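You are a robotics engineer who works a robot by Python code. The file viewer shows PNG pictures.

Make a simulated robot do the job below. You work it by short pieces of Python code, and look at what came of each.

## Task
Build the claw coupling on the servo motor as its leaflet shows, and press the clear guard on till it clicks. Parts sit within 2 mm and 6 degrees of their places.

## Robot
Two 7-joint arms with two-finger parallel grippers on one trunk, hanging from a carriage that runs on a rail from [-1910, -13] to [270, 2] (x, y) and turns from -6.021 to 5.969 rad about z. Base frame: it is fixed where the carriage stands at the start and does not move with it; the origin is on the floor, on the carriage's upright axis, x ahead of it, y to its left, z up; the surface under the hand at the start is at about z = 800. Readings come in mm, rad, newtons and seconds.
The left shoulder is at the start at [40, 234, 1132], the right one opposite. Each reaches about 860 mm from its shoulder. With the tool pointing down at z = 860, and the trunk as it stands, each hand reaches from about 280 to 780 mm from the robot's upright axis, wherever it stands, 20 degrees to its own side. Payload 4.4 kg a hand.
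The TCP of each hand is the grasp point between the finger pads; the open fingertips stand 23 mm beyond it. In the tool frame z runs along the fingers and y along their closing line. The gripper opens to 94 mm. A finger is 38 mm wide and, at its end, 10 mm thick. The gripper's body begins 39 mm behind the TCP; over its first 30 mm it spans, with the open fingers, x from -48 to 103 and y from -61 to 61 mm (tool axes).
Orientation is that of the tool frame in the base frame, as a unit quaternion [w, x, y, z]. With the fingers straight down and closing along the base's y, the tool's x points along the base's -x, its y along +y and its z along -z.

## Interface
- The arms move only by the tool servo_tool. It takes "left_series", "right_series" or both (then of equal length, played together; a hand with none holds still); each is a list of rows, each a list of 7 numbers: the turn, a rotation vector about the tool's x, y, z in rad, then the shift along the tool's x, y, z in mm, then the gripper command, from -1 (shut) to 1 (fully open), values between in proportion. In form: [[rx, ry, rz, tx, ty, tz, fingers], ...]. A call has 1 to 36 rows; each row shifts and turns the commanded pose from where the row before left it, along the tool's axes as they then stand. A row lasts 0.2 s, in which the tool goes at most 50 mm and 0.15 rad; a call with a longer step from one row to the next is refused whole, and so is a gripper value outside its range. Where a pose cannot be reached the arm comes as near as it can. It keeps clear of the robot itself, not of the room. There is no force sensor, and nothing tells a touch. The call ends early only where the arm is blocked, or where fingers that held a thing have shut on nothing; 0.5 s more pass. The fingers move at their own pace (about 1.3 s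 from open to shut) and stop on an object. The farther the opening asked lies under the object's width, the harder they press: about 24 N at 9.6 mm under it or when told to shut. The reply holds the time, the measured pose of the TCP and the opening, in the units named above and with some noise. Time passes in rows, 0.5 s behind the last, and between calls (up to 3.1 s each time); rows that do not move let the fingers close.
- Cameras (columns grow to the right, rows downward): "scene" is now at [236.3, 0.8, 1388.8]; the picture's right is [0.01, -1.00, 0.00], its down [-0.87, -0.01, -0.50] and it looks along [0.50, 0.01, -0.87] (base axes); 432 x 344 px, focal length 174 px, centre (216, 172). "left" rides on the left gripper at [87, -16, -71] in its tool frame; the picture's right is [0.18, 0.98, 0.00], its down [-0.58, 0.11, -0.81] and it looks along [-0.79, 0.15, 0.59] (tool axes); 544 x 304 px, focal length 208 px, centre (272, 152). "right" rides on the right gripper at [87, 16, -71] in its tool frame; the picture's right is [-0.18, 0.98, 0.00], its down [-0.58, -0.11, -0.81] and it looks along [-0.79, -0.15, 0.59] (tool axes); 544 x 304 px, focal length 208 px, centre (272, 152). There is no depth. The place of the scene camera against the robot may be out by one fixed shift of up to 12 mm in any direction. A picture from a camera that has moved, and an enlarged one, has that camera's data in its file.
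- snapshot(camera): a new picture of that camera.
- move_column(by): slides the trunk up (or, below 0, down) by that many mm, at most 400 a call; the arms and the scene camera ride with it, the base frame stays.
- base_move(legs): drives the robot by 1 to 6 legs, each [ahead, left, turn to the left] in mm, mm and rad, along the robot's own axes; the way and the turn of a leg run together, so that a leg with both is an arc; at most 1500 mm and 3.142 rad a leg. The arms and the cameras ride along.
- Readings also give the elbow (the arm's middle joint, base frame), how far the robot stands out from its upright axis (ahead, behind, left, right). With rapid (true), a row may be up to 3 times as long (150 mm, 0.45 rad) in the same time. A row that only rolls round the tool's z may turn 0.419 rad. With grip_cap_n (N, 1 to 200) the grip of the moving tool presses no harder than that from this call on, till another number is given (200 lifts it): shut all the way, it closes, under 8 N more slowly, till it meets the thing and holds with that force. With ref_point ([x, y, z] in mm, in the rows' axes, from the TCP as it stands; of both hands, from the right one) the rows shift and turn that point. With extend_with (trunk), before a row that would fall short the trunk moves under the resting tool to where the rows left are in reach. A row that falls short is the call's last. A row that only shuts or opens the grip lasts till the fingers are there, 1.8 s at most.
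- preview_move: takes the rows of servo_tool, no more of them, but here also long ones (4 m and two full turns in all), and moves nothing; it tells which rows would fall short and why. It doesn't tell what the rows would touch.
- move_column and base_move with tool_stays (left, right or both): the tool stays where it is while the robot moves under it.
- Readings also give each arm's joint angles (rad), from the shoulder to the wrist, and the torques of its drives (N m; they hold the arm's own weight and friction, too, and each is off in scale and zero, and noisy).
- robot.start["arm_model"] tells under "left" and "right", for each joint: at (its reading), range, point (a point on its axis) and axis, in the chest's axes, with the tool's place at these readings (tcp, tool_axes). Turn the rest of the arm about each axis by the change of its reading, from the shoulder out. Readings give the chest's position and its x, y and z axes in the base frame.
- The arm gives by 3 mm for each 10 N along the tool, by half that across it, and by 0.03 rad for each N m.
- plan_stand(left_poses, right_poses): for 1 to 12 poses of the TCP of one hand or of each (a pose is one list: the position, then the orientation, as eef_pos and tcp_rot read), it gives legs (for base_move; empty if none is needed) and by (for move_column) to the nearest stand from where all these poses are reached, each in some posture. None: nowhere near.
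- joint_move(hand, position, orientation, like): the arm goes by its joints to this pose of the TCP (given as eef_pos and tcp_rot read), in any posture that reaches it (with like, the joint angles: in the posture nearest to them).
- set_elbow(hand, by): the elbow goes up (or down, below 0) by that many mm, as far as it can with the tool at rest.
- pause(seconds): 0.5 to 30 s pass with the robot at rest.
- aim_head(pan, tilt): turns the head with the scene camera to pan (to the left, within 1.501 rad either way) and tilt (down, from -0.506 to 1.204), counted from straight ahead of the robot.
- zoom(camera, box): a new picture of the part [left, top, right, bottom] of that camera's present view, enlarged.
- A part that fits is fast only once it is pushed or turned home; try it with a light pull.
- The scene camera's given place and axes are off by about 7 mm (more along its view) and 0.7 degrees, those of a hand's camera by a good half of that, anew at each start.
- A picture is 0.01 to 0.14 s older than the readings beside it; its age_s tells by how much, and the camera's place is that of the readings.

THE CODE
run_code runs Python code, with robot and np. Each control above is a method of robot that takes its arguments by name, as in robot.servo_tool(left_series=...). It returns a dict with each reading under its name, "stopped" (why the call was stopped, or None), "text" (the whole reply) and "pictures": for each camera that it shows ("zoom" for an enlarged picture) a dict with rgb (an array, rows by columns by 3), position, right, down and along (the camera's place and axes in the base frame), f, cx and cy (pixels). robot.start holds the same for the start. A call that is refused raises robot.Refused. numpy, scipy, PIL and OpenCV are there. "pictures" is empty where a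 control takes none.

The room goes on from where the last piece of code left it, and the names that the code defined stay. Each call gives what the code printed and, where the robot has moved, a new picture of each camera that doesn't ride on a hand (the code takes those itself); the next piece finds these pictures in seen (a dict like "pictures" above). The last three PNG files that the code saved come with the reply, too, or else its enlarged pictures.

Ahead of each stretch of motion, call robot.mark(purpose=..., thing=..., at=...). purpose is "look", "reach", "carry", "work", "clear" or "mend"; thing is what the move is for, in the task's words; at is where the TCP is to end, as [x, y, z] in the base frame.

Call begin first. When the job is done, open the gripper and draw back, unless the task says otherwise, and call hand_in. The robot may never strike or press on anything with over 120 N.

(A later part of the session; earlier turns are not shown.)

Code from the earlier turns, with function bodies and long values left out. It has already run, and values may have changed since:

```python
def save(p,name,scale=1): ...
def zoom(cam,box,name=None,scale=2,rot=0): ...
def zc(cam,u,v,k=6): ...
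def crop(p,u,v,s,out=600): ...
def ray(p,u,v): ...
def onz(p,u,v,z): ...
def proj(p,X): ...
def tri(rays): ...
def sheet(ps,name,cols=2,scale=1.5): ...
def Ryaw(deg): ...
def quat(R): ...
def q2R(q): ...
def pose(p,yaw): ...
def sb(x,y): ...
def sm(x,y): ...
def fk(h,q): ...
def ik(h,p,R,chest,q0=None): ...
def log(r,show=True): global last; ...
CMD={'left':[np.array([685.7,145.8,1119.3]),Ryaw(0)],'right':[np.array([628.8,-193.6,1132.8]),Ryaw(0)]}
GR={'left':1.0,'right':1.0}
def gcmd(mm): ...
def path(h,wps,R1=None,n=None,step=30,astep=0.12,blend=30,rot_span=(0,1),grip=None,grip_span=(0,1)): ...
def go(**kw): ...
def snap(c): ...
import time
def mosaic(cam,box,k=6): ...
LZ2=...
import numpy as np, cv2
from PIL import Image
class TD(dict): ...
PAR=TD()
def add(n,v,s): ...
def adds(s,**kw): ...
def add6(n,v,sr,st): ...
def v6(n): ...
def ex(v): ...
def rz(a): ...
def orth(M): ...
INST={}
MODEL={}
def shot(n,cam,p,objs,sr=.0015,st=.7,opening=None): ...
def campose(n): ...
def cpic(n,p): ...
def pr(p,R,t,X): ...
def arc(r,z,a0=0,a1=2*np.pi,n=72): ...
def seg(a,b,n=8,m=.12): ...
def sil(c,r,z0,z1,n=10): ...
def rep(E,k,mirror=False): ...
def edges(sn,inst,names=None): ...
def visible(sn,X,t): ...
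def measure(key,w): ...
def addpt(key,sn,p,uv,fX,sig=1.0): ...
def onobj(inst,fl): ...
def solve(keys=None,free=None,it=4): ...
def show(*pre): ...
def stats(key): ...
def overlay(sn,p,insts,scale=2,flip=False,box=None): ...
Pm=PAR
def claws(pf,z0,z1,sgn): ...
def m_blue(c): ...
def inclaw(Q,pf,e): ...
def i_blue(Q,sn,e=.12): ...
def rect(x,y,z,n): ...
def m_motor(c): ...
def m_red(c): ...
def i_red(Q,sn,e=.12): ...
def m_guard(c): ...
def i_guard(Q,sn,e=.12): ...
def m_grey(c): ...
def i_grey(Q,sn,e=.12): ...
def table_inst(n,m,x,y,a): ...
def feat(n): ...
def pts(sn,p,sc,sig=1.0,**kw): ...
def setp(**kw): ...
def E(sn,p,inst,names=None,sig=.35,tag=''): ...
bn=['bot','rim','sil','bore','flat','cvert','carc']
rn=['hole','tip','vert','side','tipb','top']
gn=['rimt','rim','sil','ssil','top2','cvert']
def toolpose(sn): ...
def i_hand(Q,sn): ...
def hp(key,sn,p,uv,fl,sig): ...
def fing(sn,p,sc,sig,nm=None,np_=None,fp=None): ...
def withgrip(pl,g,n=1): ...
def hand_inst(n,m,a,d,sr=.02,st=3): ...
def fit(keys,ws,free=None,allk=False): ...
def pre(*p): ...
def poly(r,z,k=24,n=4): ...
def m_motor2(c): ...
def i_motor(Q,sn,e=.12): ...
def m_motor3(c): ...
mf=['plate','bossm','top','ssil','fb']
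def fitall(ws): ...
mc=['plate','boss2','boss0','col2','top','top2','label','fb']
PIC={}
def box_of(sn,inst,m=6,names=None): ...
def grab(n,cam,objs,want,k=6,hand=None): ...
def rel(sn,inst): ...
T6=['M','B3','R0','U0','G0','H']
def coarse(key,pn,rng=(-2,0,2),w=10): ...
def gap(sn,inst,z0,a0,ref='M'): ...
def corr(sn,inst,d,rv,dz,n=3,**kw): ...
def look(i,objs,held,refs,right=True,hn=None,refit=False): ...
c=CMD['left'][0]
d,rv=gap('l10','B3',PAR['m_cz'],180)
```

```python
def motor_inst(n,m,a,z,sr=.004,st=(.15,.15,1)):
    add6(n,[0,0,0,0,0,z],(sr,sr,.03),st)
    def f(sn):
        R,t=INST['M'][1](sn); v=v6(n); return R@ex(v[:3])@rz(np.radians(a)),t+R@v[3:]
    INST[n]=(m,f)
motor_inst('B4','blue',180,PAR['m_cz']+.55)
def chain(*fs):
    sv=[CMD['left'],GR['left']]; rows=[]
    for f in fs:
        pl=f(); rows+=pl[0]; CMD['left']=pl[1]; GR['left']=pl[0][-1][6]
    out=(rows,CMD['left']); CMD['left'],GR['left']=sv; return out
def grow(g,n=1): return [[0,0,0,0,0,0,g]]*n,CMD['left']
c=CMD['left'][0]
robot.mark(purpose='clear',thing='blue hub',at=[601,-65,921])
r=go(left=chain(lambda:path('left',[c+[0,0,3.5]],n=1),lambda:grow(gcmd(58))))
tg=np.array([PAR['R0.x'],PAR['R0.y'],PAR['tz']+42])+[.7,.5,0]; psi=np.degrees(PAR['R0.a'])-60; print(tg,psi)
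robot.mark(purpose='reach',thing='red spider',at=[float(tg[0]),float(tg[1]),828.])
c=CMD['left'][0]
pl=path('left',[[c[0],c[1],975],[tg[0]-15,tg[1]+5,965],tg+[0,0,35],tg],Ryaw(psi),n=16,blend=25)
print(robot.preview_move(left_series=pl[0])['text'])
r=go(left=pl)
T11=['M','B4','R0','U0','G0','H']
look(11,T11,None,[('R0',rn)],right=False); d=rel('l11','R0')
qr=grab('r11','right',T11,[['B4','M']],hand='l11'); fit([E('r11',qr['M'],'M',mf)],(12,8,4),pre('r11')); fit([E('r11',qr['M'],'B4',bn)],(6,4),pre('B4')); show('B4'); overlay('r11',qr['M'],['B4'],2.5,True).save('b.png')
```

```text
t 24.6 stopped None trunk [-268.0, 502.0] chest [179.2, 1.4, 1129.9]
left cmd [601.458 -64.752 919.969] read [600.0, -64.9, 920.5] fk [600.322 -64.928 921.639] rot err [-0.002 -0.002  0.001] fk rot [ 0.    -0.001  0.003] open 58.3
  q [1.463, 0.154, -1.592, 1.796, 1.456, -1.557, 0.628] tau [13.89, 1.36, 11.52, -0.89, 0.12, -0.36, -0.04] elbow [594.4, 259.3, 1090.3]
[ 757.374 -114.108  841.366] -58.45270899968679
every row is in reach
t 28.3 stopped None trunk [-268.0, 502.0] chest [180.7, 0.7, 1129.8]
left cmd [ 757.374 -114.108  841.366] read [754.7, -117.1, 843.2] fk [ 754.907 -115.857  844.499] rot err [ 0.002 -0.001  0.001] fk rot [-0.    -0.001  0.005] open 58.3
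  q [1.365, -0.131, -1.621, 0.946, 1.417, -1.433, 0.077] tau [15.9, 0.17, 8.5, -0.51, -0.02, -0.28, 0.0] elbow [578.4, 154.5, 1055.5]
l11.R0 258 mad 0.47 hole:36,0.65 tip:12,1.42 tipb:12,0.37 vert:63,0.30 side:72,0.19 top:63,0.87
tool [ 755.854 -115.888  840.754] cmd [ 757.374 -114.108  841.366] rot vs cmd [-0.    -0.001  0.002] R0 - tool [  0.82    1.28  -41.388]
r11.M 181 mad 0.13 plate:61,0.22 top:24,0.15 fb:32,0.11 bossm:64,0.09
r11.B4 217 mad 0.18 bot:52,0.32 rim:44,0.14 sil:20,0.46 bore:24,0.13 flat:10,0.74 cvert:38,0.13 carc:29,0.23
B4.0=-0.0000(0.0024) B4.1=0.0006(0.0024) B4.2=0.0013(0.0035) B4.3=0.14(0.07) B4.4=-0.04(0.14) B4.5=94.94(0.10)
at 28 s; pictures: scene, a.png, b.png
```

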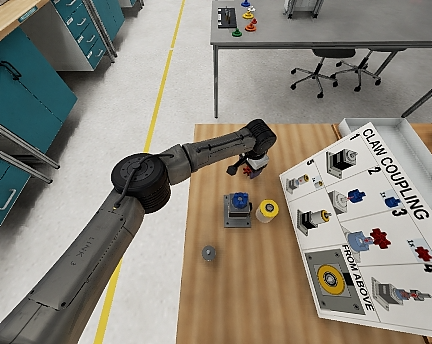

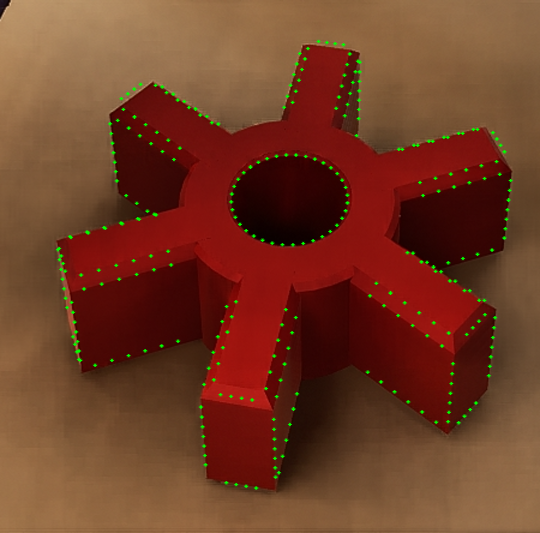

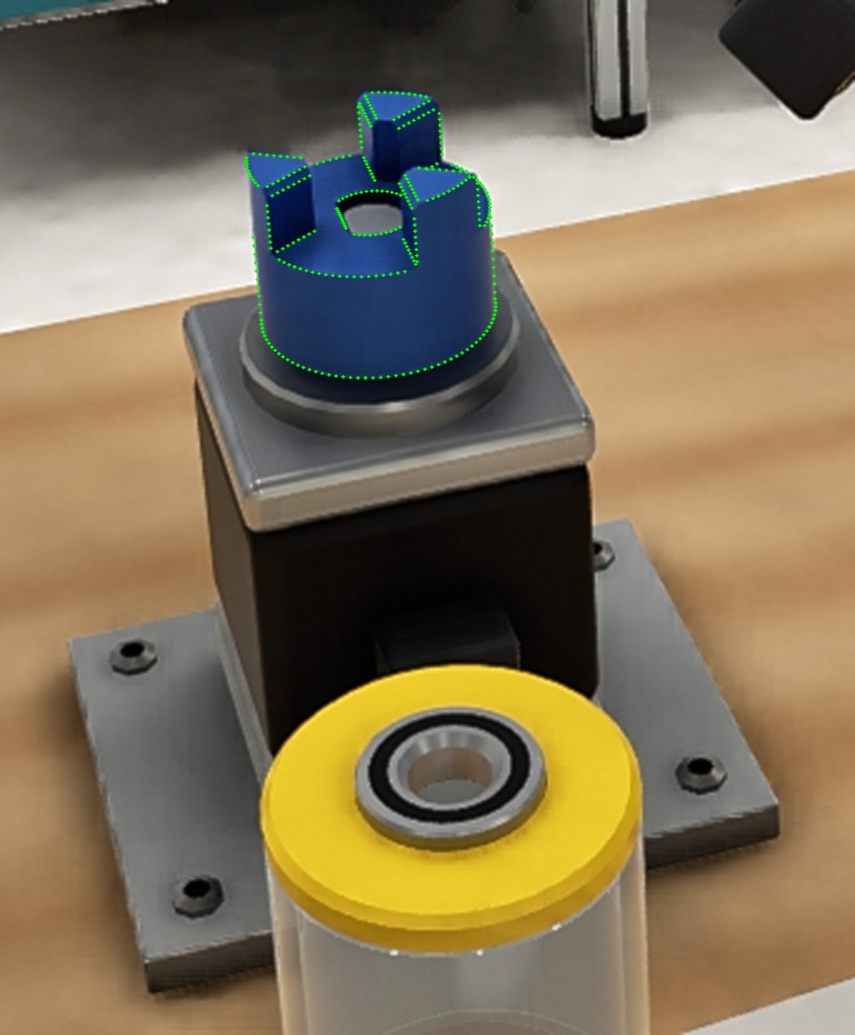

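```python
add('r_z0',.2,.5); add('r_cz',.8,.5)
def m_red(c):
    R,h,w,cc,z0,cz=[Pm['r_'+k] for k in ('R','h','w','c','z0','cz')]
    return dict(hole=lambda:arc(Pm['r_r'],h,n=36),tip=lambda:rep(seg([R-cc,-w+cc,h],[R-cc,w-cc,h],4,.2),6),tipb=lambda:rep(seg([R,-w,z0],[R,w,z0],4,.2),6),vert=lambda:rep(seg([R,w,z0],[R,w,h-cz],7),6,True),
      side=lambda:rep(seg([10,w,h-cz],[R,w,h-cz],6),6,True),top=lambda:rep(seg([10,w-cc,h],[R-cc,w-cc,h],6),6,True),sideb=lambda:rep(seg([10,w,z0],[R,w,z0],6),6,True),tip2=lambda:rep(seg([R,-w,h-cz],[R,w,h-cz],4,.2),6))
MODEL['red']=m_red
E('l11',PIC['l11']['R0'],'R0'); E('l2',LZ2['red'],'R0')
t0=time.time(); fitall((2,2)); print(time.time()-t0)
stats('l11.R0'); show('r_','f_','tz','left','B4','b_'); d=rel('l11','R0')
overlay('l11',PIC['l11']['R0'],['R0'],2,True).save('a.png')
```

```text
5.946365118026733
l11.R0 299 mad 0.22 hole:36,1.40 tip:24,0.29 tipb:12,0.08 vert:63,0.13 side:60,0.11 top:66,0.54 sideb:26,0.15 tip2:12,0.14
r_R=19.53(0.03) r_h=12.18(0.10) r_w=2.7669(0.0097) r_r=4.94(0.02) r_cR=9.00(0.00) r_c=0.74(0.01) r_z0=0.55(0.10) r_cz=1.01(0.02)
f_x=18.40(0.18) f_z=22.86(0.63) f_y=1.07(0.21)
tz=799.09(0.74)
left.0=-0.0087(0.0006) left.1=-0.0020(0.0011) left.2=-0.0008(0.0008) left.3=-1.18(0.17) left.4=-0.59(0.52) left.5=3.38(0.60)
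B4.0=-0.0003(0.0025) B4.1=0.0005(0.0025) B4.2=0.0013(0.0037) B4.3=0.14(0.08) B4.4=-0.03(0.14) B4.5=94.95(0.18)
b_R=20.00(0.03) b_h=19.61(0.03) b_H=31.61(0.05) b_r=7.16(0.01) b_d=5.17(0.02) b_xi=9.21(2.60) b_yi=1.83(1.49) b_c=1.06(0.01) b_cz=1.32(0.03) b_a=0.3708(0.0005)
tool [ 755.489 -116.039  840.948] cmd [ 757.374 -114.108  841.366] rot vs cmd [-0.    -0.001  0.002] R0 - tool [  0.889   1.236 -41.859]
at 28 s; pictures: a.png
```

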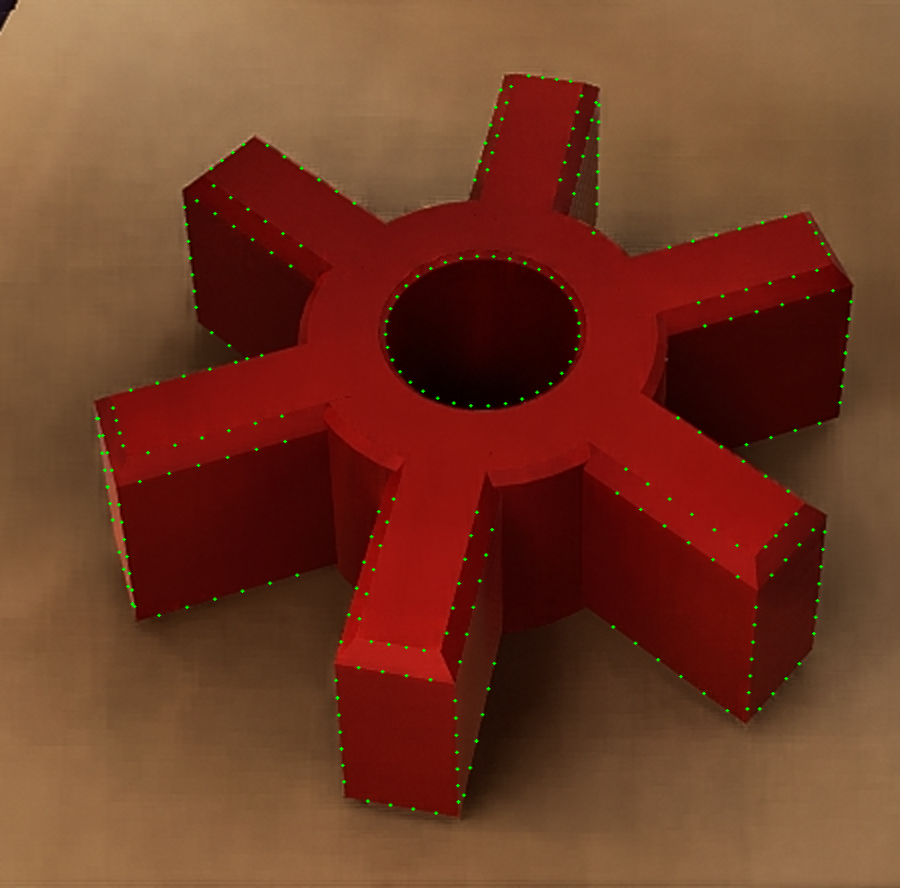

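```python
tg=CMD['left'][0]+[0.7,1.0,-13.6]
r=go(left=withgrip(path('left',[tg],n=4,grip=gcmd(48)),-1,2))
hand_inst('R1','red',60,[0,0,-28])
T12=['M','B4','R1','U0','G0','H']
q=grab('l12','left',T12,['R1']); rn2=['tip','tipb','vert','side','top','sideb','tip2']
k=E('l12',q['R1'],'R1'); coarse(k,['R1.3','R1.4','R1.5'],(-1.5,0,1.5)); k=E('l12',q['R1'],'R1',rn2); fit([k],(6,4,3),pre('R1')); show('R1')
overlay('l12',q['R1'],['R1'],1.5,True).save('a.png'); Image.fromarray(q['full']['rgb']).resize((1088,608)).rotate(180).save('b.png')
```

```text
t 30.4 stopped None trunk [-268.0, 502.0] chest [180.3, 1.2, 1132.5]
left cmd [ 758.074 -113.108  827.766] read [756.5, -115.1, 829.3] fk [ 756.968 -114.667  830.177] rot err [ 0.002 -0.001  0.001] fk rot [-0.001 -0.001  0.004] open 35.5
  q [1.353, -0.14, -1.648, 0.915, 1.426, -1.403, 0.059] tau [15.97, -0.06, 8.63, -0.86, 0.12, -0.35, -0.07] elbow [578.4, 153.6, 1049.0]
l12.R1 215 mad 0.26 tip:24,0.46 tipb:10,0.31 vert:35,0.17 side:45,0.17 top:71,0.51 sideb:22,0.16 tip2:8,0.33
R1.0=-0.0024(0.0019) R1.1=0.0009(0.0021) R1.2=0.0021(0.0011) R1.3=-0.43(0.10) R1.4=0.00(0.03) R1.5=-28.24(0.10)
at 30 s; pictures: scene, a.png, b.png
```

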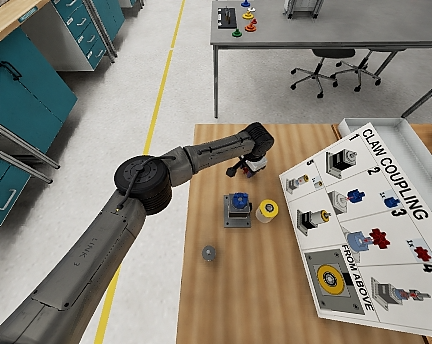

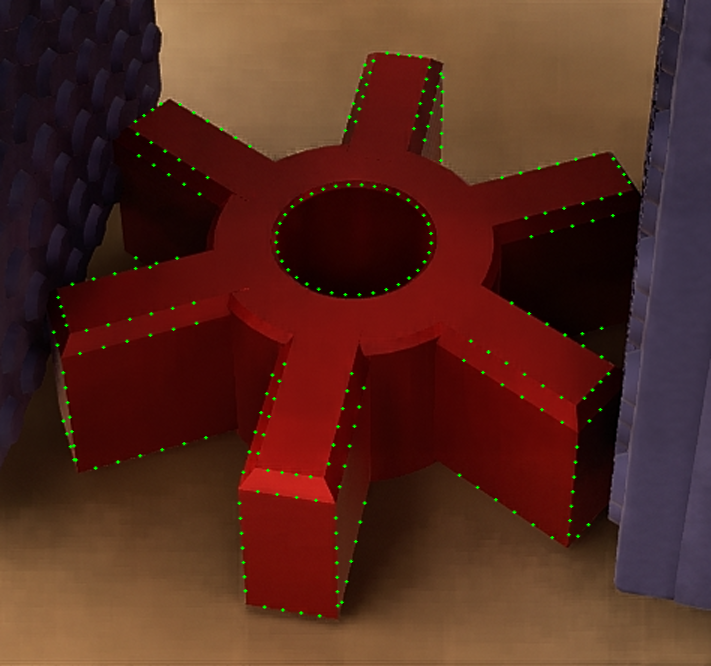

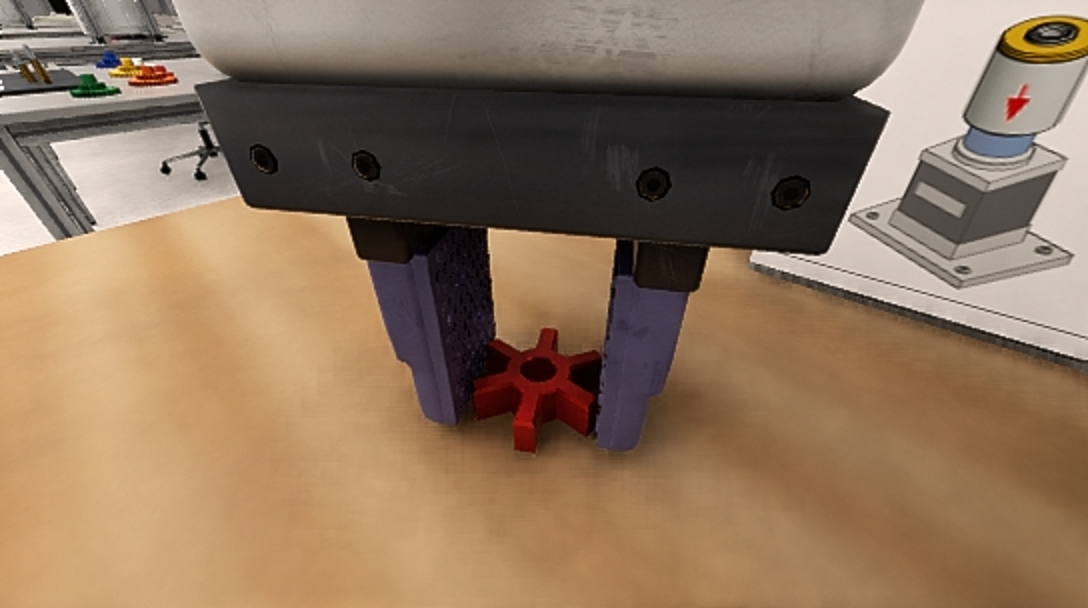

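```python
v=v6('R1'); psi=np.degrees(PAR['M.a']+PAR['B4.2']-v[2])-90
Rb,tb=INST['B4'][1]('l12')
tg=tb+[0,0,PAR['b_H']+7]-rz(np.radians(psi))@v[3:]+[.8,.2,0]; print(psi,tg)
robot.mark(purpose='carry',thing='red spider',at=[float(tg[0]),float(tg[1]),949.])
c=CMD['left'][0]
r=go(left=path('left',[c+[0,0,50],[c[0]-45,c[1]+14,985],[tg[0],tg[1],988],tg],Ryaw(psi),n=19,blend=35,rot_span=(.12,.88)))
if r['stopped'] is None:
    look(13,T12,'R1',[('B4',None),('M',mc)],hn=rn2,refit=True); d,rv=gap('l13','R1',PAR['b_H'],-210,'B4')
```

```text
-89.58587709827052 [601.569 -65.316 960.889]
t 34.6 stopped None trunk [-268.0, 502.0] chest [180.3, 1.5, 1132.5]
left cmd [601.569 -65.316 960.889] read [599.2, -68.6, 960.8] fk [600.219 -66.978 961.764] rot err [-0.     0.003 -0.002] fk rot [0.001 0.002 0.001] open 35.5
  q [1.527, 0.148, -1.548, 1.798, 1.534, -1.597, 0.086] tau [14.48, 1.44, 11.84, -1.21, 0.13, -0.36, -0.03] elbow [597.3, 257.3, 1118.1]
l13.B4 192 mad 0.35 bot:46,0.26 rim:34,0.33 sil:19,0.41 bore:15,0.56 flat:10,0.34 cbase:12,0.15 cvert:21,0.63 cch:11,0.46 ctop:14,0.49 carc:10,0.96
l13.M 181 mad 0.38 plate:35,0.38 boss2:58,0.29 boss0:29,0.32 top:27,0.54 top2:6,0.90 label:10,0.25 fb:16,0.29
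l13.R1 216 mad 0.37 tip:24,0.42 tipb:10,0.21 vert:35,0.23 side:45,0.21 top:72,0.51 sideb:22,0.40 tip2:8,0.48
R1.0=-0.0034(0.0020) R1.1=0.0023(0.0022) R1.2=0.0017(0.0011) R1.3=-0.48(0.10) R1.4=-0.01(0.03) R1.5=-28.22(0.10)
r13.M 184 mad 0.16 plate:61,0.20 top:26,0.28 fb:32,0.08 bossm:65,0.08
R1 offset [-0.17  -0.969  6.79 ] rot [ 0.002  0.004 -0.003] | tool-cmd [-0.909 -1.194 -0.233]
at 35 s; pictures: scene, a.png, b.png
```

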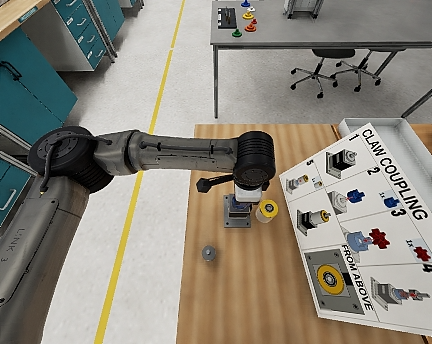

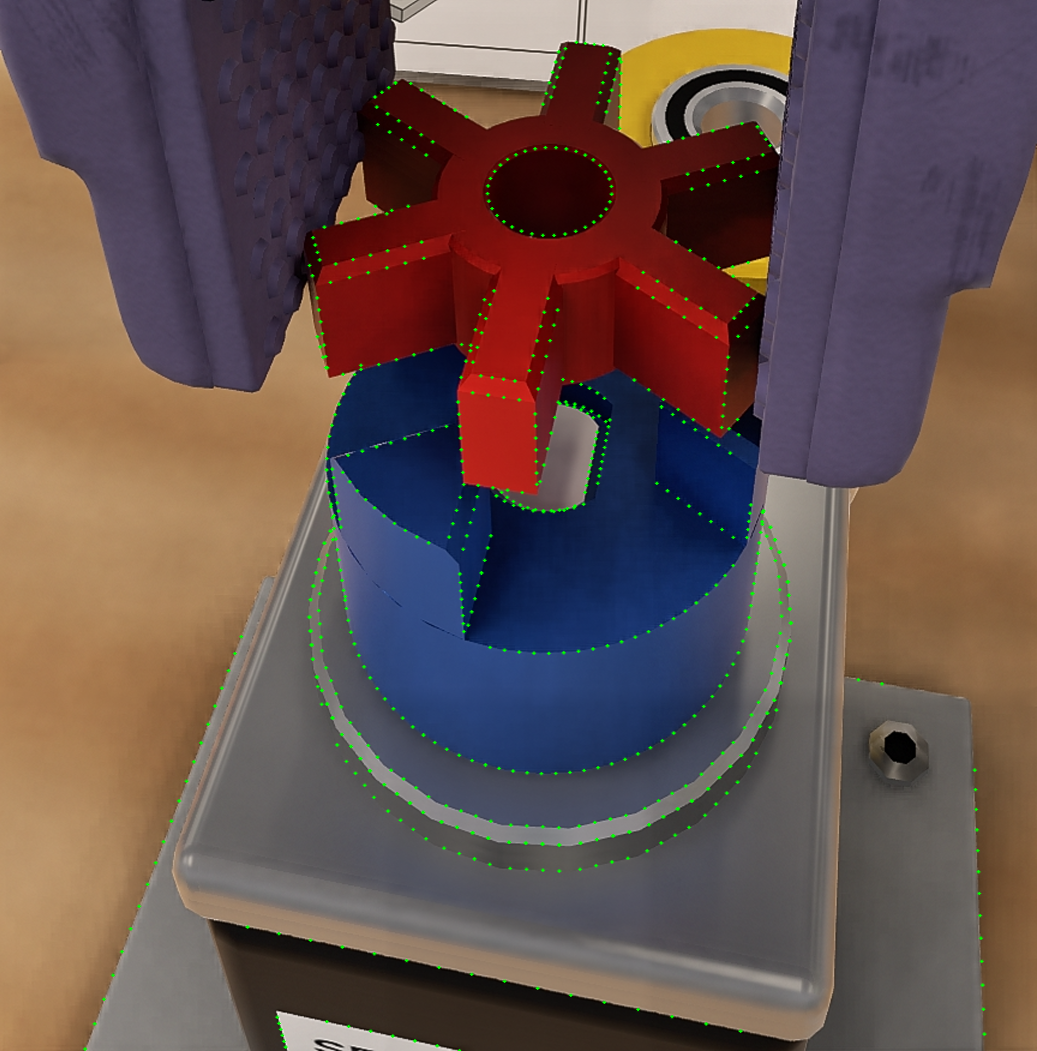

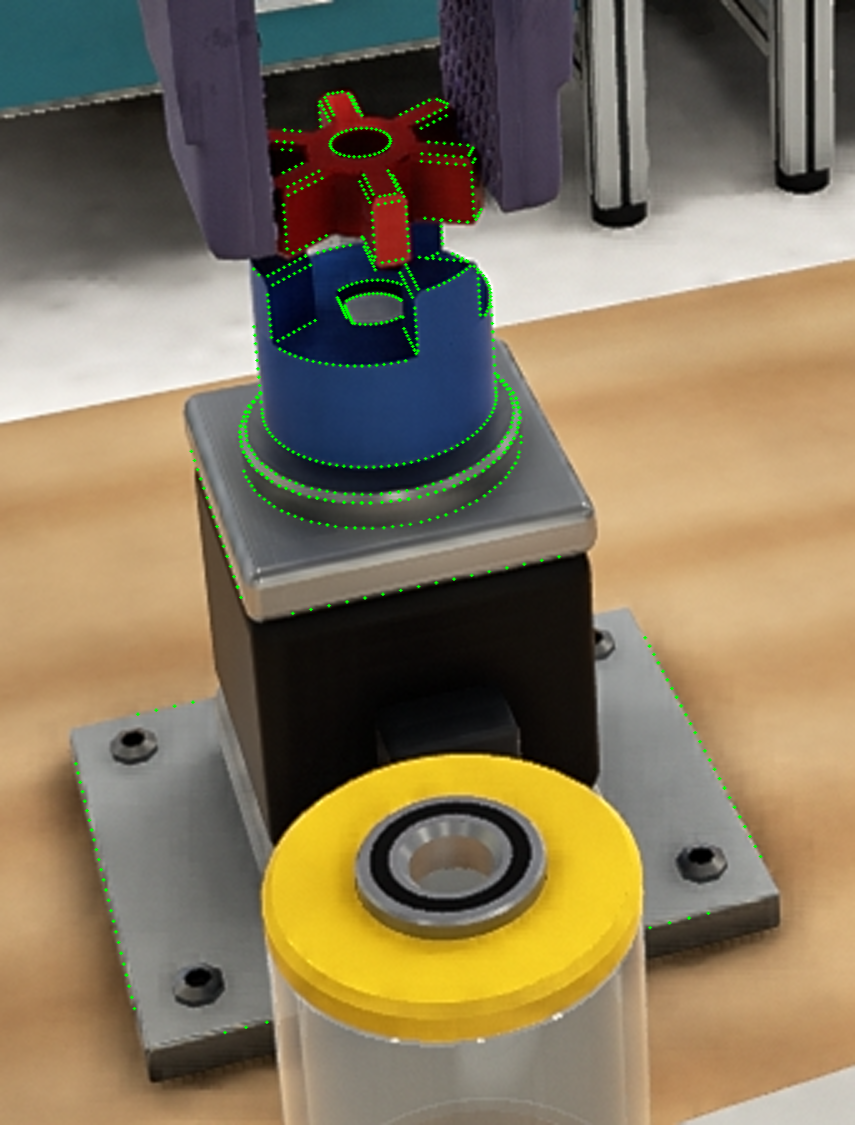

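```python
ks=['l13.B4','l13.M','l13.R1','r13.M',E('r13',PIC['r13']['M'],'B4',bn),E('r13',PIC['r13']['M'],'R1',['tipb','vert','side','sideb'])]
fit(ks,(4,3),pre('l13','r13','B4','R1')); show('B4'); d,rv=gap('l13','R1',PAR['b_H'],-210,'B4')
c=CMD['left'][0]; e=np.array([-d[0],-d[1]*.75,0])
r=go(left=path('left',[c+e+[0,0,-3.5],c+e+[0,0,-d[2]-4.7]],ex(-rv*.5)@CMD['left'][1],n=6,blend=1))
look(14,T12,'R1',[('M',mc),('B4',None)],hn=rn2,refit=True); d,rv=gap('l14','R1',PAR['b_H'],-210,'B4')
```

```text
l13.B4 192 mad 0.22 bot:46,0.18 rim:34,0.16 sil:19,0.41 bore:15,0.22 flat:10,0.26 cbase:12,0.07 cvert:21,0.54 cch:11,0.13 ctop:14,0.22 carc:10,0.42
l13.M 181 mad 0.18 plate:35,0.39 boss2:58,0.09 boss0:29,0.08 top:27,0.43 top2:6,0.33 label:10,0.27 fb:16,0.44
l13.R1 216 mad 0.34 tip:24,0.26 tipb:10,0.48 vert:35,0.27 side:45,0.17 top:72,0.50 sideb:22,0.38 tip2:8,0.63
r13.M 183 mad 0.18 plate:61,0.24 top:25,0.39 fb:32,0.15 bossm:65,0.07
r13.B4 192 mad 0.27 bot:52,0.33 rim:45,0.27 sil:20,0.44 bore:24,0.07 flat:10,0.85 cvert:30,0.23 carc:11,0.45
r13.R1 93 mad 0.30 tipb:8,0.85 vert:32,0.28 side:35,0.26 sideb:18,0.44
B4.0=0.0018(0.0013) B4.1=-0.0004(0.0014) B4.2=0.0006(0.0018) B4.3=0.14(0.03) B4.4=-0.03(0.04) B4.5=95.11(0.05)
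R1 offset [-0.112 -1.082  6.595] rot [ 0.002  0.005 -0.002] | tool-cmd [-0.902 -1.335 -0.162]
t 36.0 stopped None trunk [-268.0, 502.0] chest [180.4, 1.7, 1132.5]
left cmd [601.681 -64.504 949.595] read [600.0, -67.8, 951.0] fk [600.178 -66.93  951.384] rot err [ 0.004  0.005 -0.002] fk rot [ 0.002  0.006 -0.   ] open 35.5
  q [1.511, 0.148, -1.56, 1.796, 1.517, -1.587, 0.084] tau [13.81, 1.38, 11.27, -1.46, 0.08, -0.16, -0.08] elbow [593.4, 261.5, 1112.6]
l14.M 162 mad 0.50 plate:28,0.71 boss2:54,0.71 boss0:29,0.60 top:11,0.10 label:24,0.15 fb:16,0.09
l14.B4 148 mad 0.45 bot:46,0.36 rim:26,0.71 sil:13,0.30 bore:4,0.23 flat:3,0.29 cbase:10,0.90 cvert:16,0.26 ctop:14,0.86 carc:16,0.60
l14.R1 208 mad 0.35 tip:24,0.36 tipb:10,0.46 vert:35,0.21 side:46,0.21 top:72,0.49 sideb:13,0.36 tip2:8,0.45
R1.0=-0.0032(0.0020) R1.1=0.0026(0.0022) R1.2=0.0018(0.0011) R1.3=-0.46(0.10) R1.4=-0.01(0.03) R1.5=-28.24(0.10)
r14.M 174 mad 0.14 plate:61,0.19 top:16,0.16 fb:32,0.13 bossm:65,0.07
R1 offset [ 0.28  -0.539 -3.64 ] rot [-0.     0.005 -0.003] | tool-cmd [-0.604 -1.621  0.817]
at 36 s; pictures: scene, a.png, b.png
```

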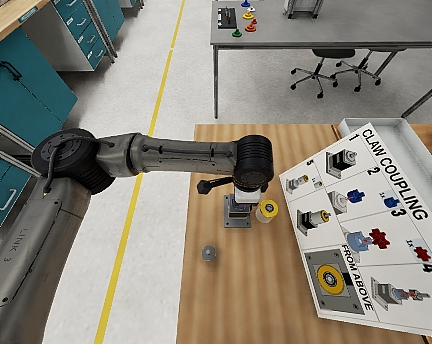

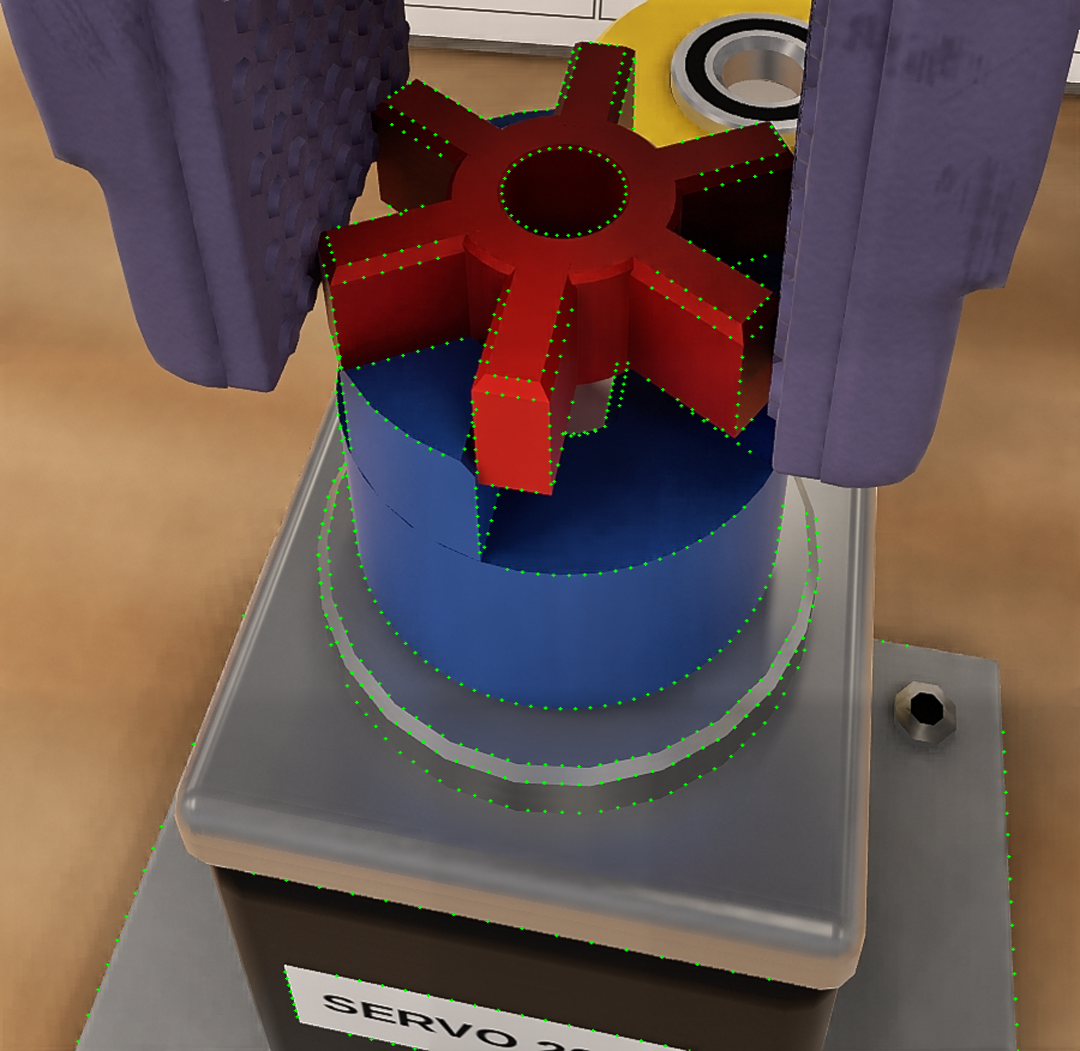

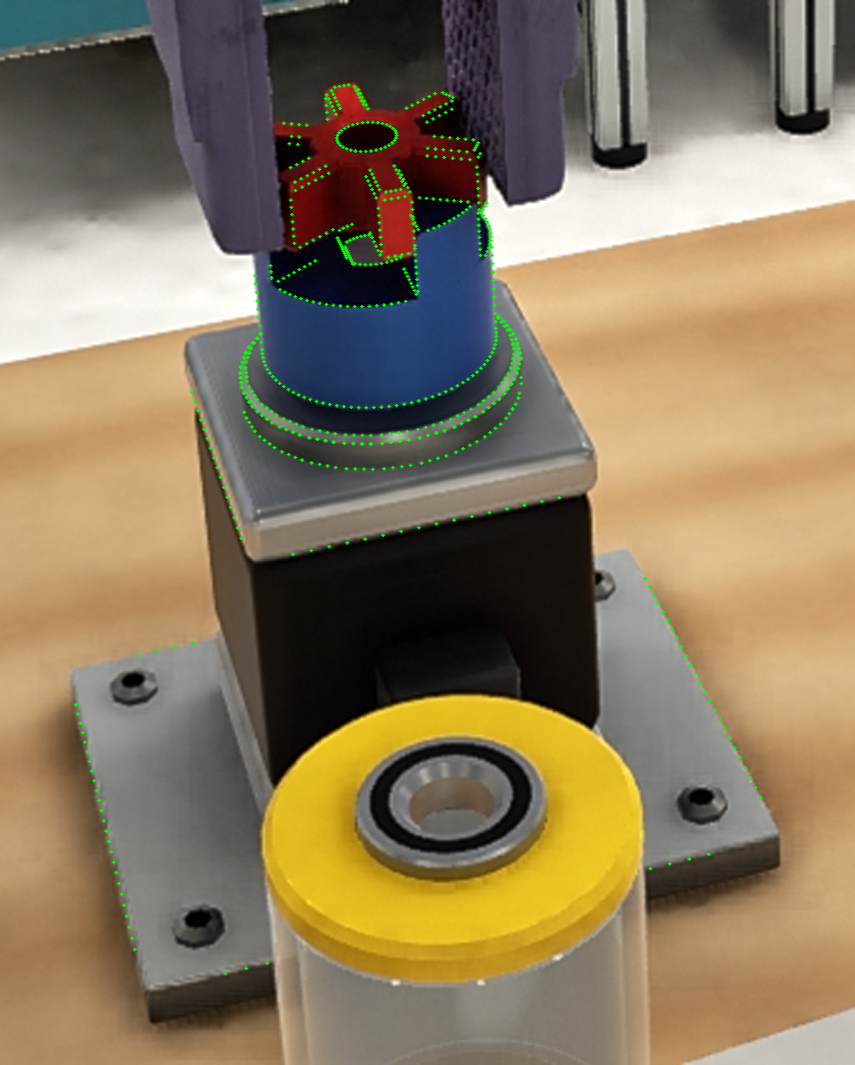

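```python
c=CMD['left'][0]
r=go(left=chain(lambda:path('left',[c+[-.1,.3,-1.3]],n=1),lambda:grow(gcmd(46))))
motor_inst('R2','red',-30,PAR['B4.5']+PAR['b_h']+.45,sr=.03,st=(.4,.4,4))
T15=['M','B4','R2','U0','G0','H']
look(15,T15,'R2',[('M',mc),('B4',['bot','sil'])],hn=rn2,refit=True)
```

```text
t 36.8 stopped None trunk [-268.0, 502.0] chest [180.4, 1.6, 1132.5]
left cmd [601.581 -64.204 948.295] read [599.2, -68.2, 948.2] fk [598.77  -66.776 948.924] rot err [ 0.003  0.004 -0.002] fk rot [ 0.004  0.003 -0.003] open 45.3
  q [1.508, 0.148, -1.564, 1.801, 1.511, -1.585, 0.087] tau [13.91, 1.59, 11.71, -1.1, 0.07, -0.31, -0.05] elbow [593.2, 260.2, 1108.9]
l15.M 164 mad 0.16 plate:27,0.15 boss2:59,0.19 boss0:33,0.12 label:29,0.14 fb:16,0.48
l15.B4 66 mad 0.51 bot:46,0.54 sil:20,0.22
l15.R2 238 mad 0.33 tip:24,0.50 tipb:12,0.31 vert:56,0.26 side:48,0.25 top:72,0.56 sideb:14,0.31 tip2:12,0.12
R2.0=0.0039(0.0022) R2.1=-0.0003(0.0019) R2.2=0.0037(0.0010) R2.3=0.14(0.03) R2.4=0.27(0.08) R2.5=115.54(0.09)
r15.M 159 mad 0.13 plate:61,0.22 top:1,1.82 fb:32,0.12 bossm:65,0.07
at 37 s; pictures: scene, a.png, b.png
```

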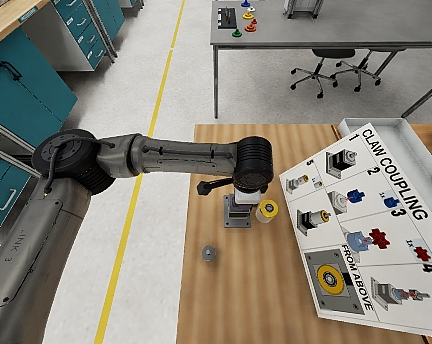

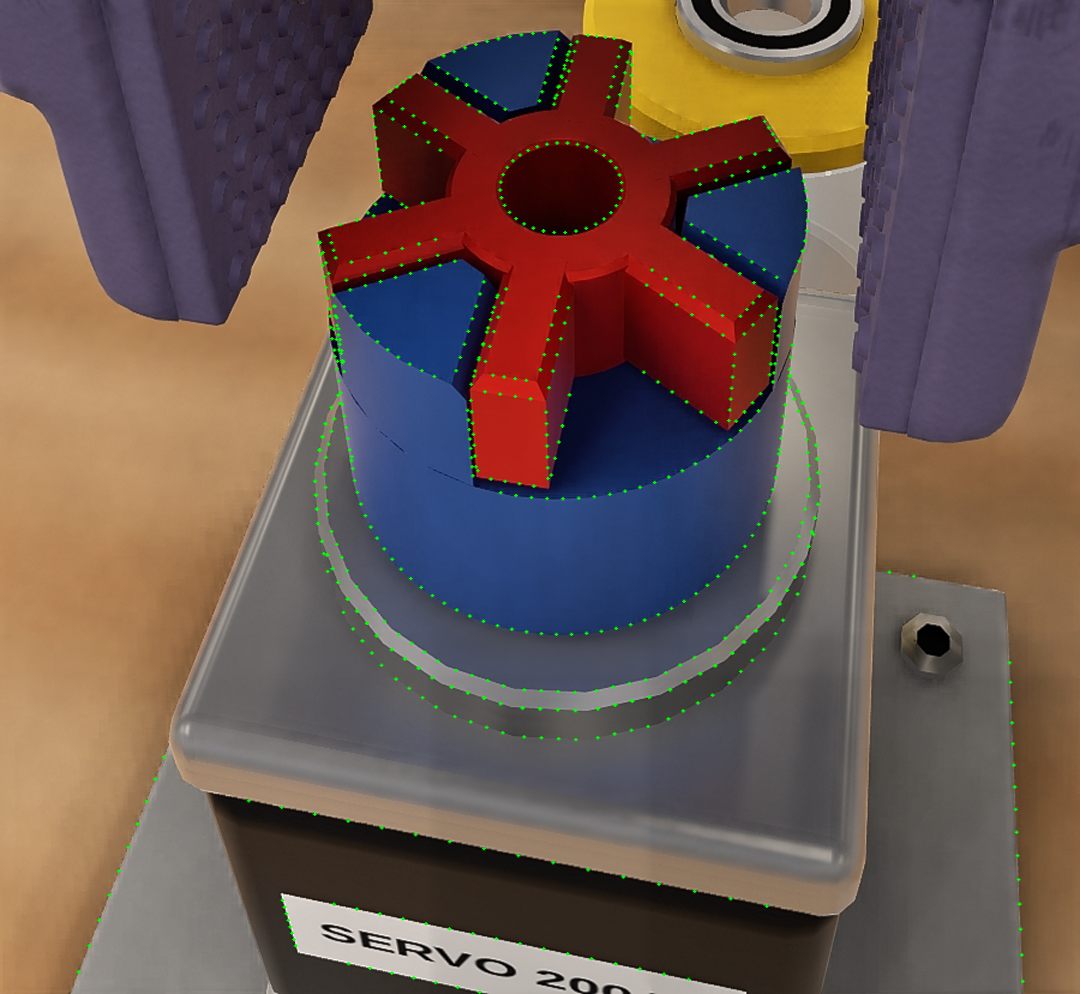

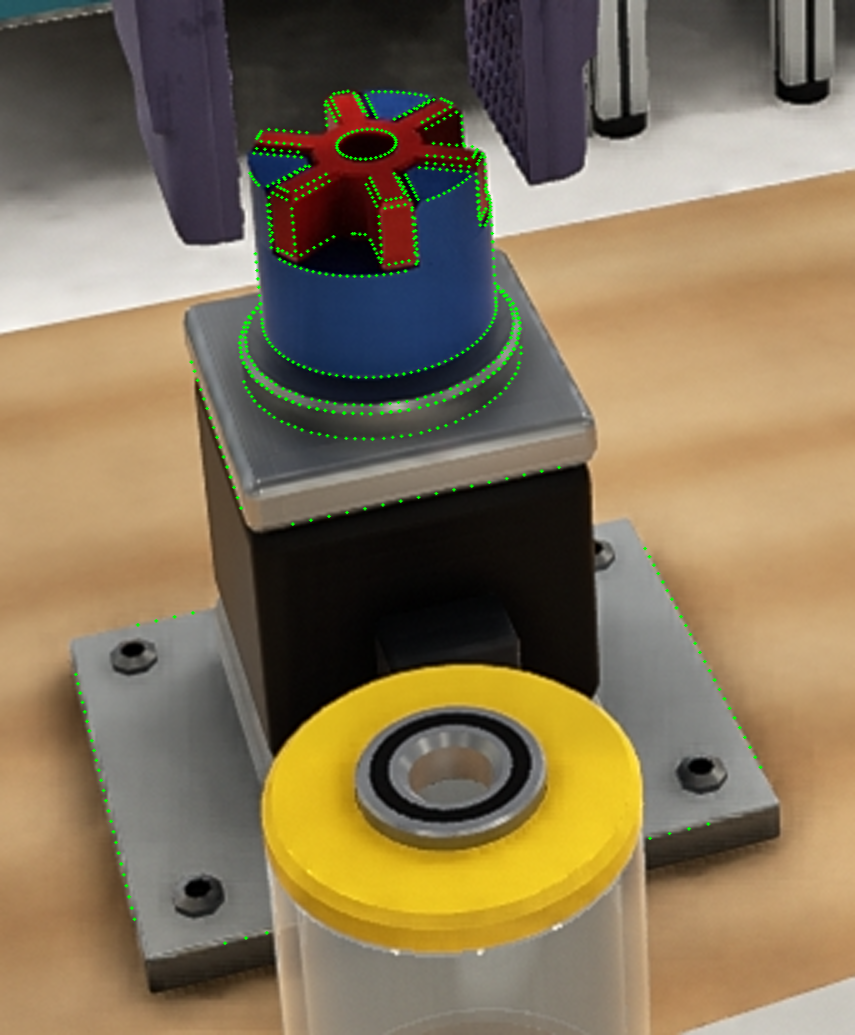

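```python
tg=np.array([PAR['G0.x'],PAR['G0.y'],PAR['tz']+51])+[1.2,1.2,0]; psi=np.degrees(PAR['G0.a'])-60; print(tg,psi)
robot.mark(purpose='reach',thing='grey hub',at=[float(tg[0]),float(tg[1]),838.])
c=CMD['left'][0]
pl=path('left',[[c[0],c[1],980],[tg[0],tg[1],960],tg],Ryaw(psi),n=15,blend=35,grip=gcmd(60),rot_span=(.08,.75))
print(robot.preview_move(left_series=pl[0])['text'])
r=go(left=pl)
look(16,T15,None,[('G0',gn)],right=False); d=rel('l16','G0')
```

```text
[466.828  25.972 850.088] -68.19741090433425
every row is in reach
t 40.3 stopped None trunk [-268.0, 502.0] chest [180.1, 1.3, 1132.2]
left cmd [466.828  25.972 850.088] read [464.9, 24.8, 851.4] fk [464.68   24.23  852.473] rot err [-0.003  0.002 -0.001] fk rot [-0.002  0.002 -0.   ] open 59.5
  q [1.328, 0.344, -1.761, 2.306, 1.22, -1.525, 0.801] tau [11.46, 1.68, 9.25, 1.14, 0.11, -0.35, -0.09] elbow [572.2, 331.6, 1039.7]
l16.G0 217 mad 0.31 rimt:88,0.29 rim:33,0.31 sil:20,0.15 ssil:32,0.42 top2:26,0.29 cvert:18,0.74
tool [464.921  24.903 850.14 ] cmd [466.828  25.972 850.088] rot vs cmd [-0.002  0.002 -0.001] G0 - tool [  0.706  -0.13  -51.052]
at 40 s; pictures: scene, a.png
```

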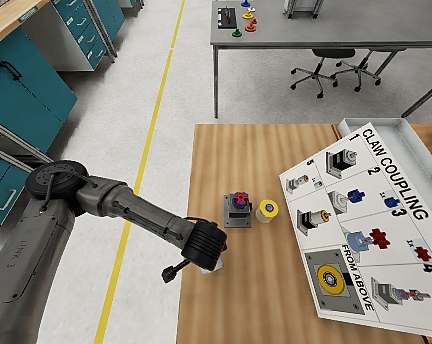

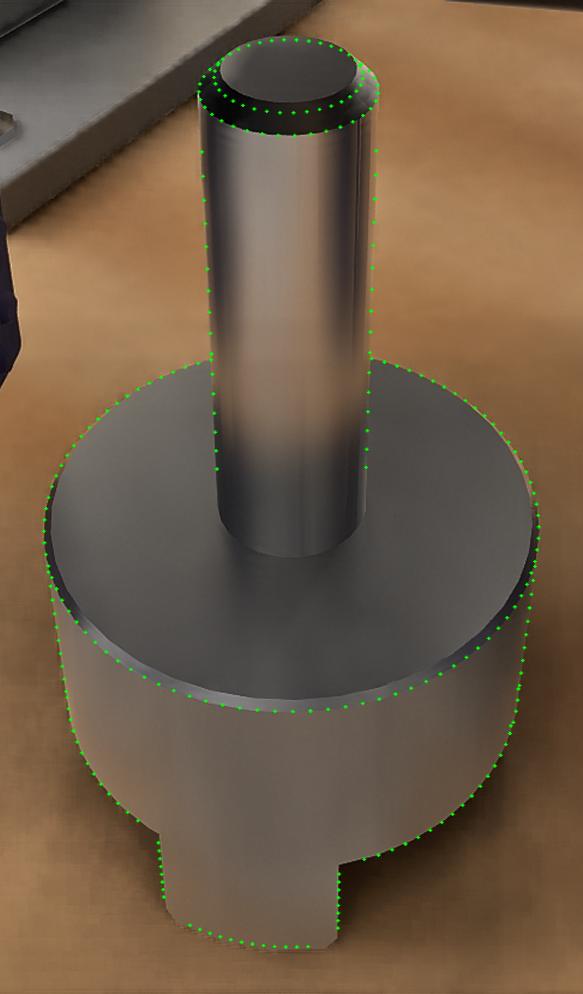

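```python
_m_grey=m_grey; add('g_z0',-.45,.5)
def m_grey2(c):
    d=_m_grey(c); d['carc']=lambda:rep(arc(Pm['g_R'],Pm['g_z0'],0,Pm['g_a']-.1,6),3,True); return d
MODEL['grey']=m_grey2; PAR['g_z']+=1.5-PAR['g_sc']; setp(g_sc=1.5,g_xi=9.21,g_yi=1.83)
gn2=gn+['top','carc']; E('l16',PIC['l16']['G0'],'G0',gn2); fitall((2.5,2)); stats('l16.G0'); show('g_','G0','R2','B4'); d=rel('l16','G0')
tg=CMD['left'][0]+[d[0]*.7,d[1]*.7,d[2]+39]
r=go(left=withgrip(path('left',[tg],n=4,grip=gcmd(50)),-1,2))
hand_inst('G1','grey',60,[0,0,-39])
T17=['M','B4','R2','U0','G1','H']
q=grab('l17','left',T17,['G1'])
k=E('l17',q['G1'],'G1',gn2); coarse(k,['G1.3','G1.4','G1.5'],(-1.5,0,1.5)); fit([k],(6,4,3),pre('G1')); show('G1')
overlay('l17',q['G1'],['G1'],1.2,True).save('a.png')
```

```text
l16.G0 264 mad 0.22 rimt:88,0.19 rim:33,0.22 sil:20,0.13 ssil:32,0.52 top:36,0.18 top2:26,0.34 cvert:17,0.17 carc:12,0.23
g_R=20.02(0.03) g_h=11.40(0.12) g_H=30.98(0.12) g_r=5.98(0.02) g_z=71.64(0.15) g_xi=9.21(3.00) g_yi=1.83(3.00) g_c=1.00(3.00) g_cz=1.00(3.00) g_a=0.3742(0.0018) g_sc=1.49(0.02) g_z0=-0.40(0.16)
G0.x=465.31(0.32) G0.y=24.71(0.28) G0.a=-0.1405(0.0026)
R2.0=0.0025(0.0023) R2.1=-0.0005(0.0019) R2.2=0.0036(0.0014) R2.3=0.15(0.04) R2.4=0.18(0.10) R2.5=115.56(0.21)
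B4.0=0.0043(0.0010) B4.1=-0.0000(0.0010) B4.2=0.0002(0.0014) B4.3=0.13(0.02) B4.4=-0.03(0.03) B4.5=95.16(0.13)
tool [464.775  24.583 850.141] cmd [466.828  25.972 850.088] rot vs cmd [-0.002  0.002 -0.001] G0 - tool [  0.54    0.122 -50.863]
t 42.3 stopped None trunk [-268.0, 502.0] chest [180.2, 1.2, 1132.2]
left cmd [467.205  26.058 838.225] read [466.3, 24.2, 839.1] fk [465.279  24.276 840.142] rot err [-0.002  0.004 -0.001] fk rot [-0.003  0.003  0.001] open 38.7
  q [1.307, 0.346, -1.78, 2.29, 1.189, -1.513, 0.791] tau [11.19, 1.68, 9.06, 1.15, 0.09, -0.31, -0.07] elbow [570.9, 332.7, 1026.6]
l17.G1 157 mad 0.23 rimt:64,0.24 rim:25,0.20 sil:10,0.14 ssil:30,0.39 cvert:16,0.16 carc:12,0.63
G1.0=0.0030(0.0011) G1.1=-0.0022(0.0016) G1.2=0.0046(0.0028) G1.3=0.14(0.08) G1.4=0.08(0.05) G1.5=-38.54(0.08)
at 42 s; pictures: scene, a.png
```

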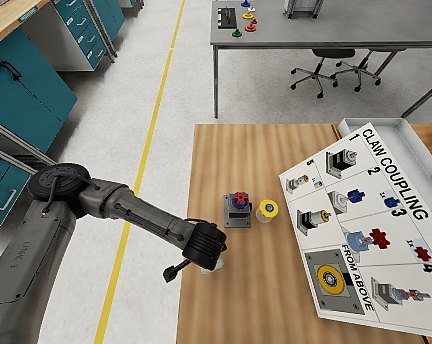

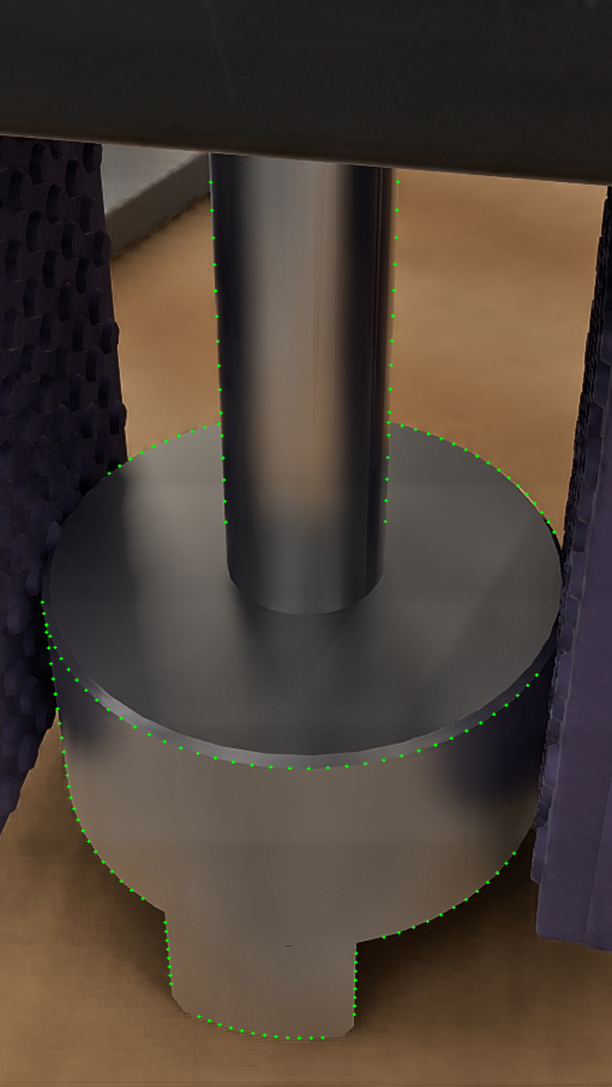

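```python
v=v6('G1'); psi=np.degrees(PAR['M.a']+PAR['R2.2']-v[2])-60
Rb,tb=INST['R2'][1]('l17')
tg=tb+[0,0,PAR['r_h']+7]-rz(np.radians(psi))@v[3:]+[.8,.7,0]; print(psi,tg)
robot.mark(purpose='carry',thing='grey hub',at=[float(tg[0]),float(tg[1]),954.])
c=CMD['left'][0]
r=go(left=path('left',[c+[0,0,60],[c[0]+35,c[1]-23,995],[tg[0],tg[1],1000],tg],Ryaw(psi),n=21,blend=38,rot_span=(.12,.88)))
if r['stopped'] is None:
    look(18,T17,'G1',[('M',mc),('B4',['bot','sil','rim','carc']),('R2',rn2)],hn=gn2,refit=True); d,rv=gap('l18','G1',PAR['r_h'],30,'R2')
```

```text
-59.568333429725676 [601.201 -64.135 972.563]
t 46.8 stopped None trunk [-268.0, 502.0] chest [180.1, 1.2, 1131.5]
left cmd [601.201 -64.135 972.563] read [600.8, -65.5, 972.7] fk [600.408 -65.315 973.246] rot err [-0.001  0.003  0.001] fk rot [0.    0.003 0.002] open 38.7
  q [1.546, 0.152, -1.536, 1.801, 1.557, -1.607, 0.611] tau [14.03, 2.32, 11.76, -1.19, 0.04, -0.25, -0.04] elbow [597.8, 261.5, 1124.2]
l18.M 151 mad 0.19 plate:13,0.18 boss2:59,0.14 boss0:27,0.14 label:25,0.24 fb:27,0.59
l18.B4 109 mad 0.58 bot:46,0.47 rim:23,0.63 sil:20,0.25 carc:20,1.40
l18.R2 110 mad 0.26 tip:12,0.18 tipb:8,0.28 vert:28,0.39 side:23,0.17 top:19,0.18 sideb:12,0.28 tip2:8,0.19
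l18.G1 159 mad 0.28 rimt:65,0.25 rim:26,0.41 sil:10,0.23 ssil:30,0.35 cvert:16,0.10 carc:12,0.45
G1.0=0.0030(0.0011) G1.1=-0.0007(0.0014) G1.2=0.0055(0.0027) G1.3=0.05(0.07) G1.4=0.06(0.05) G1.5=-38.50(0.08)
r18.M 157 mad 0.14 plate:61,0.23 fb:32,0.18 bossm:64,0.07
G1 offset [ 0.185 -0.131  6.706] rot [-0.     0.001 -0.   ] | tool-cmd [-0.425 -0.984 -0.336]
at 47 s; pictures: scene, a.png, b.png
```

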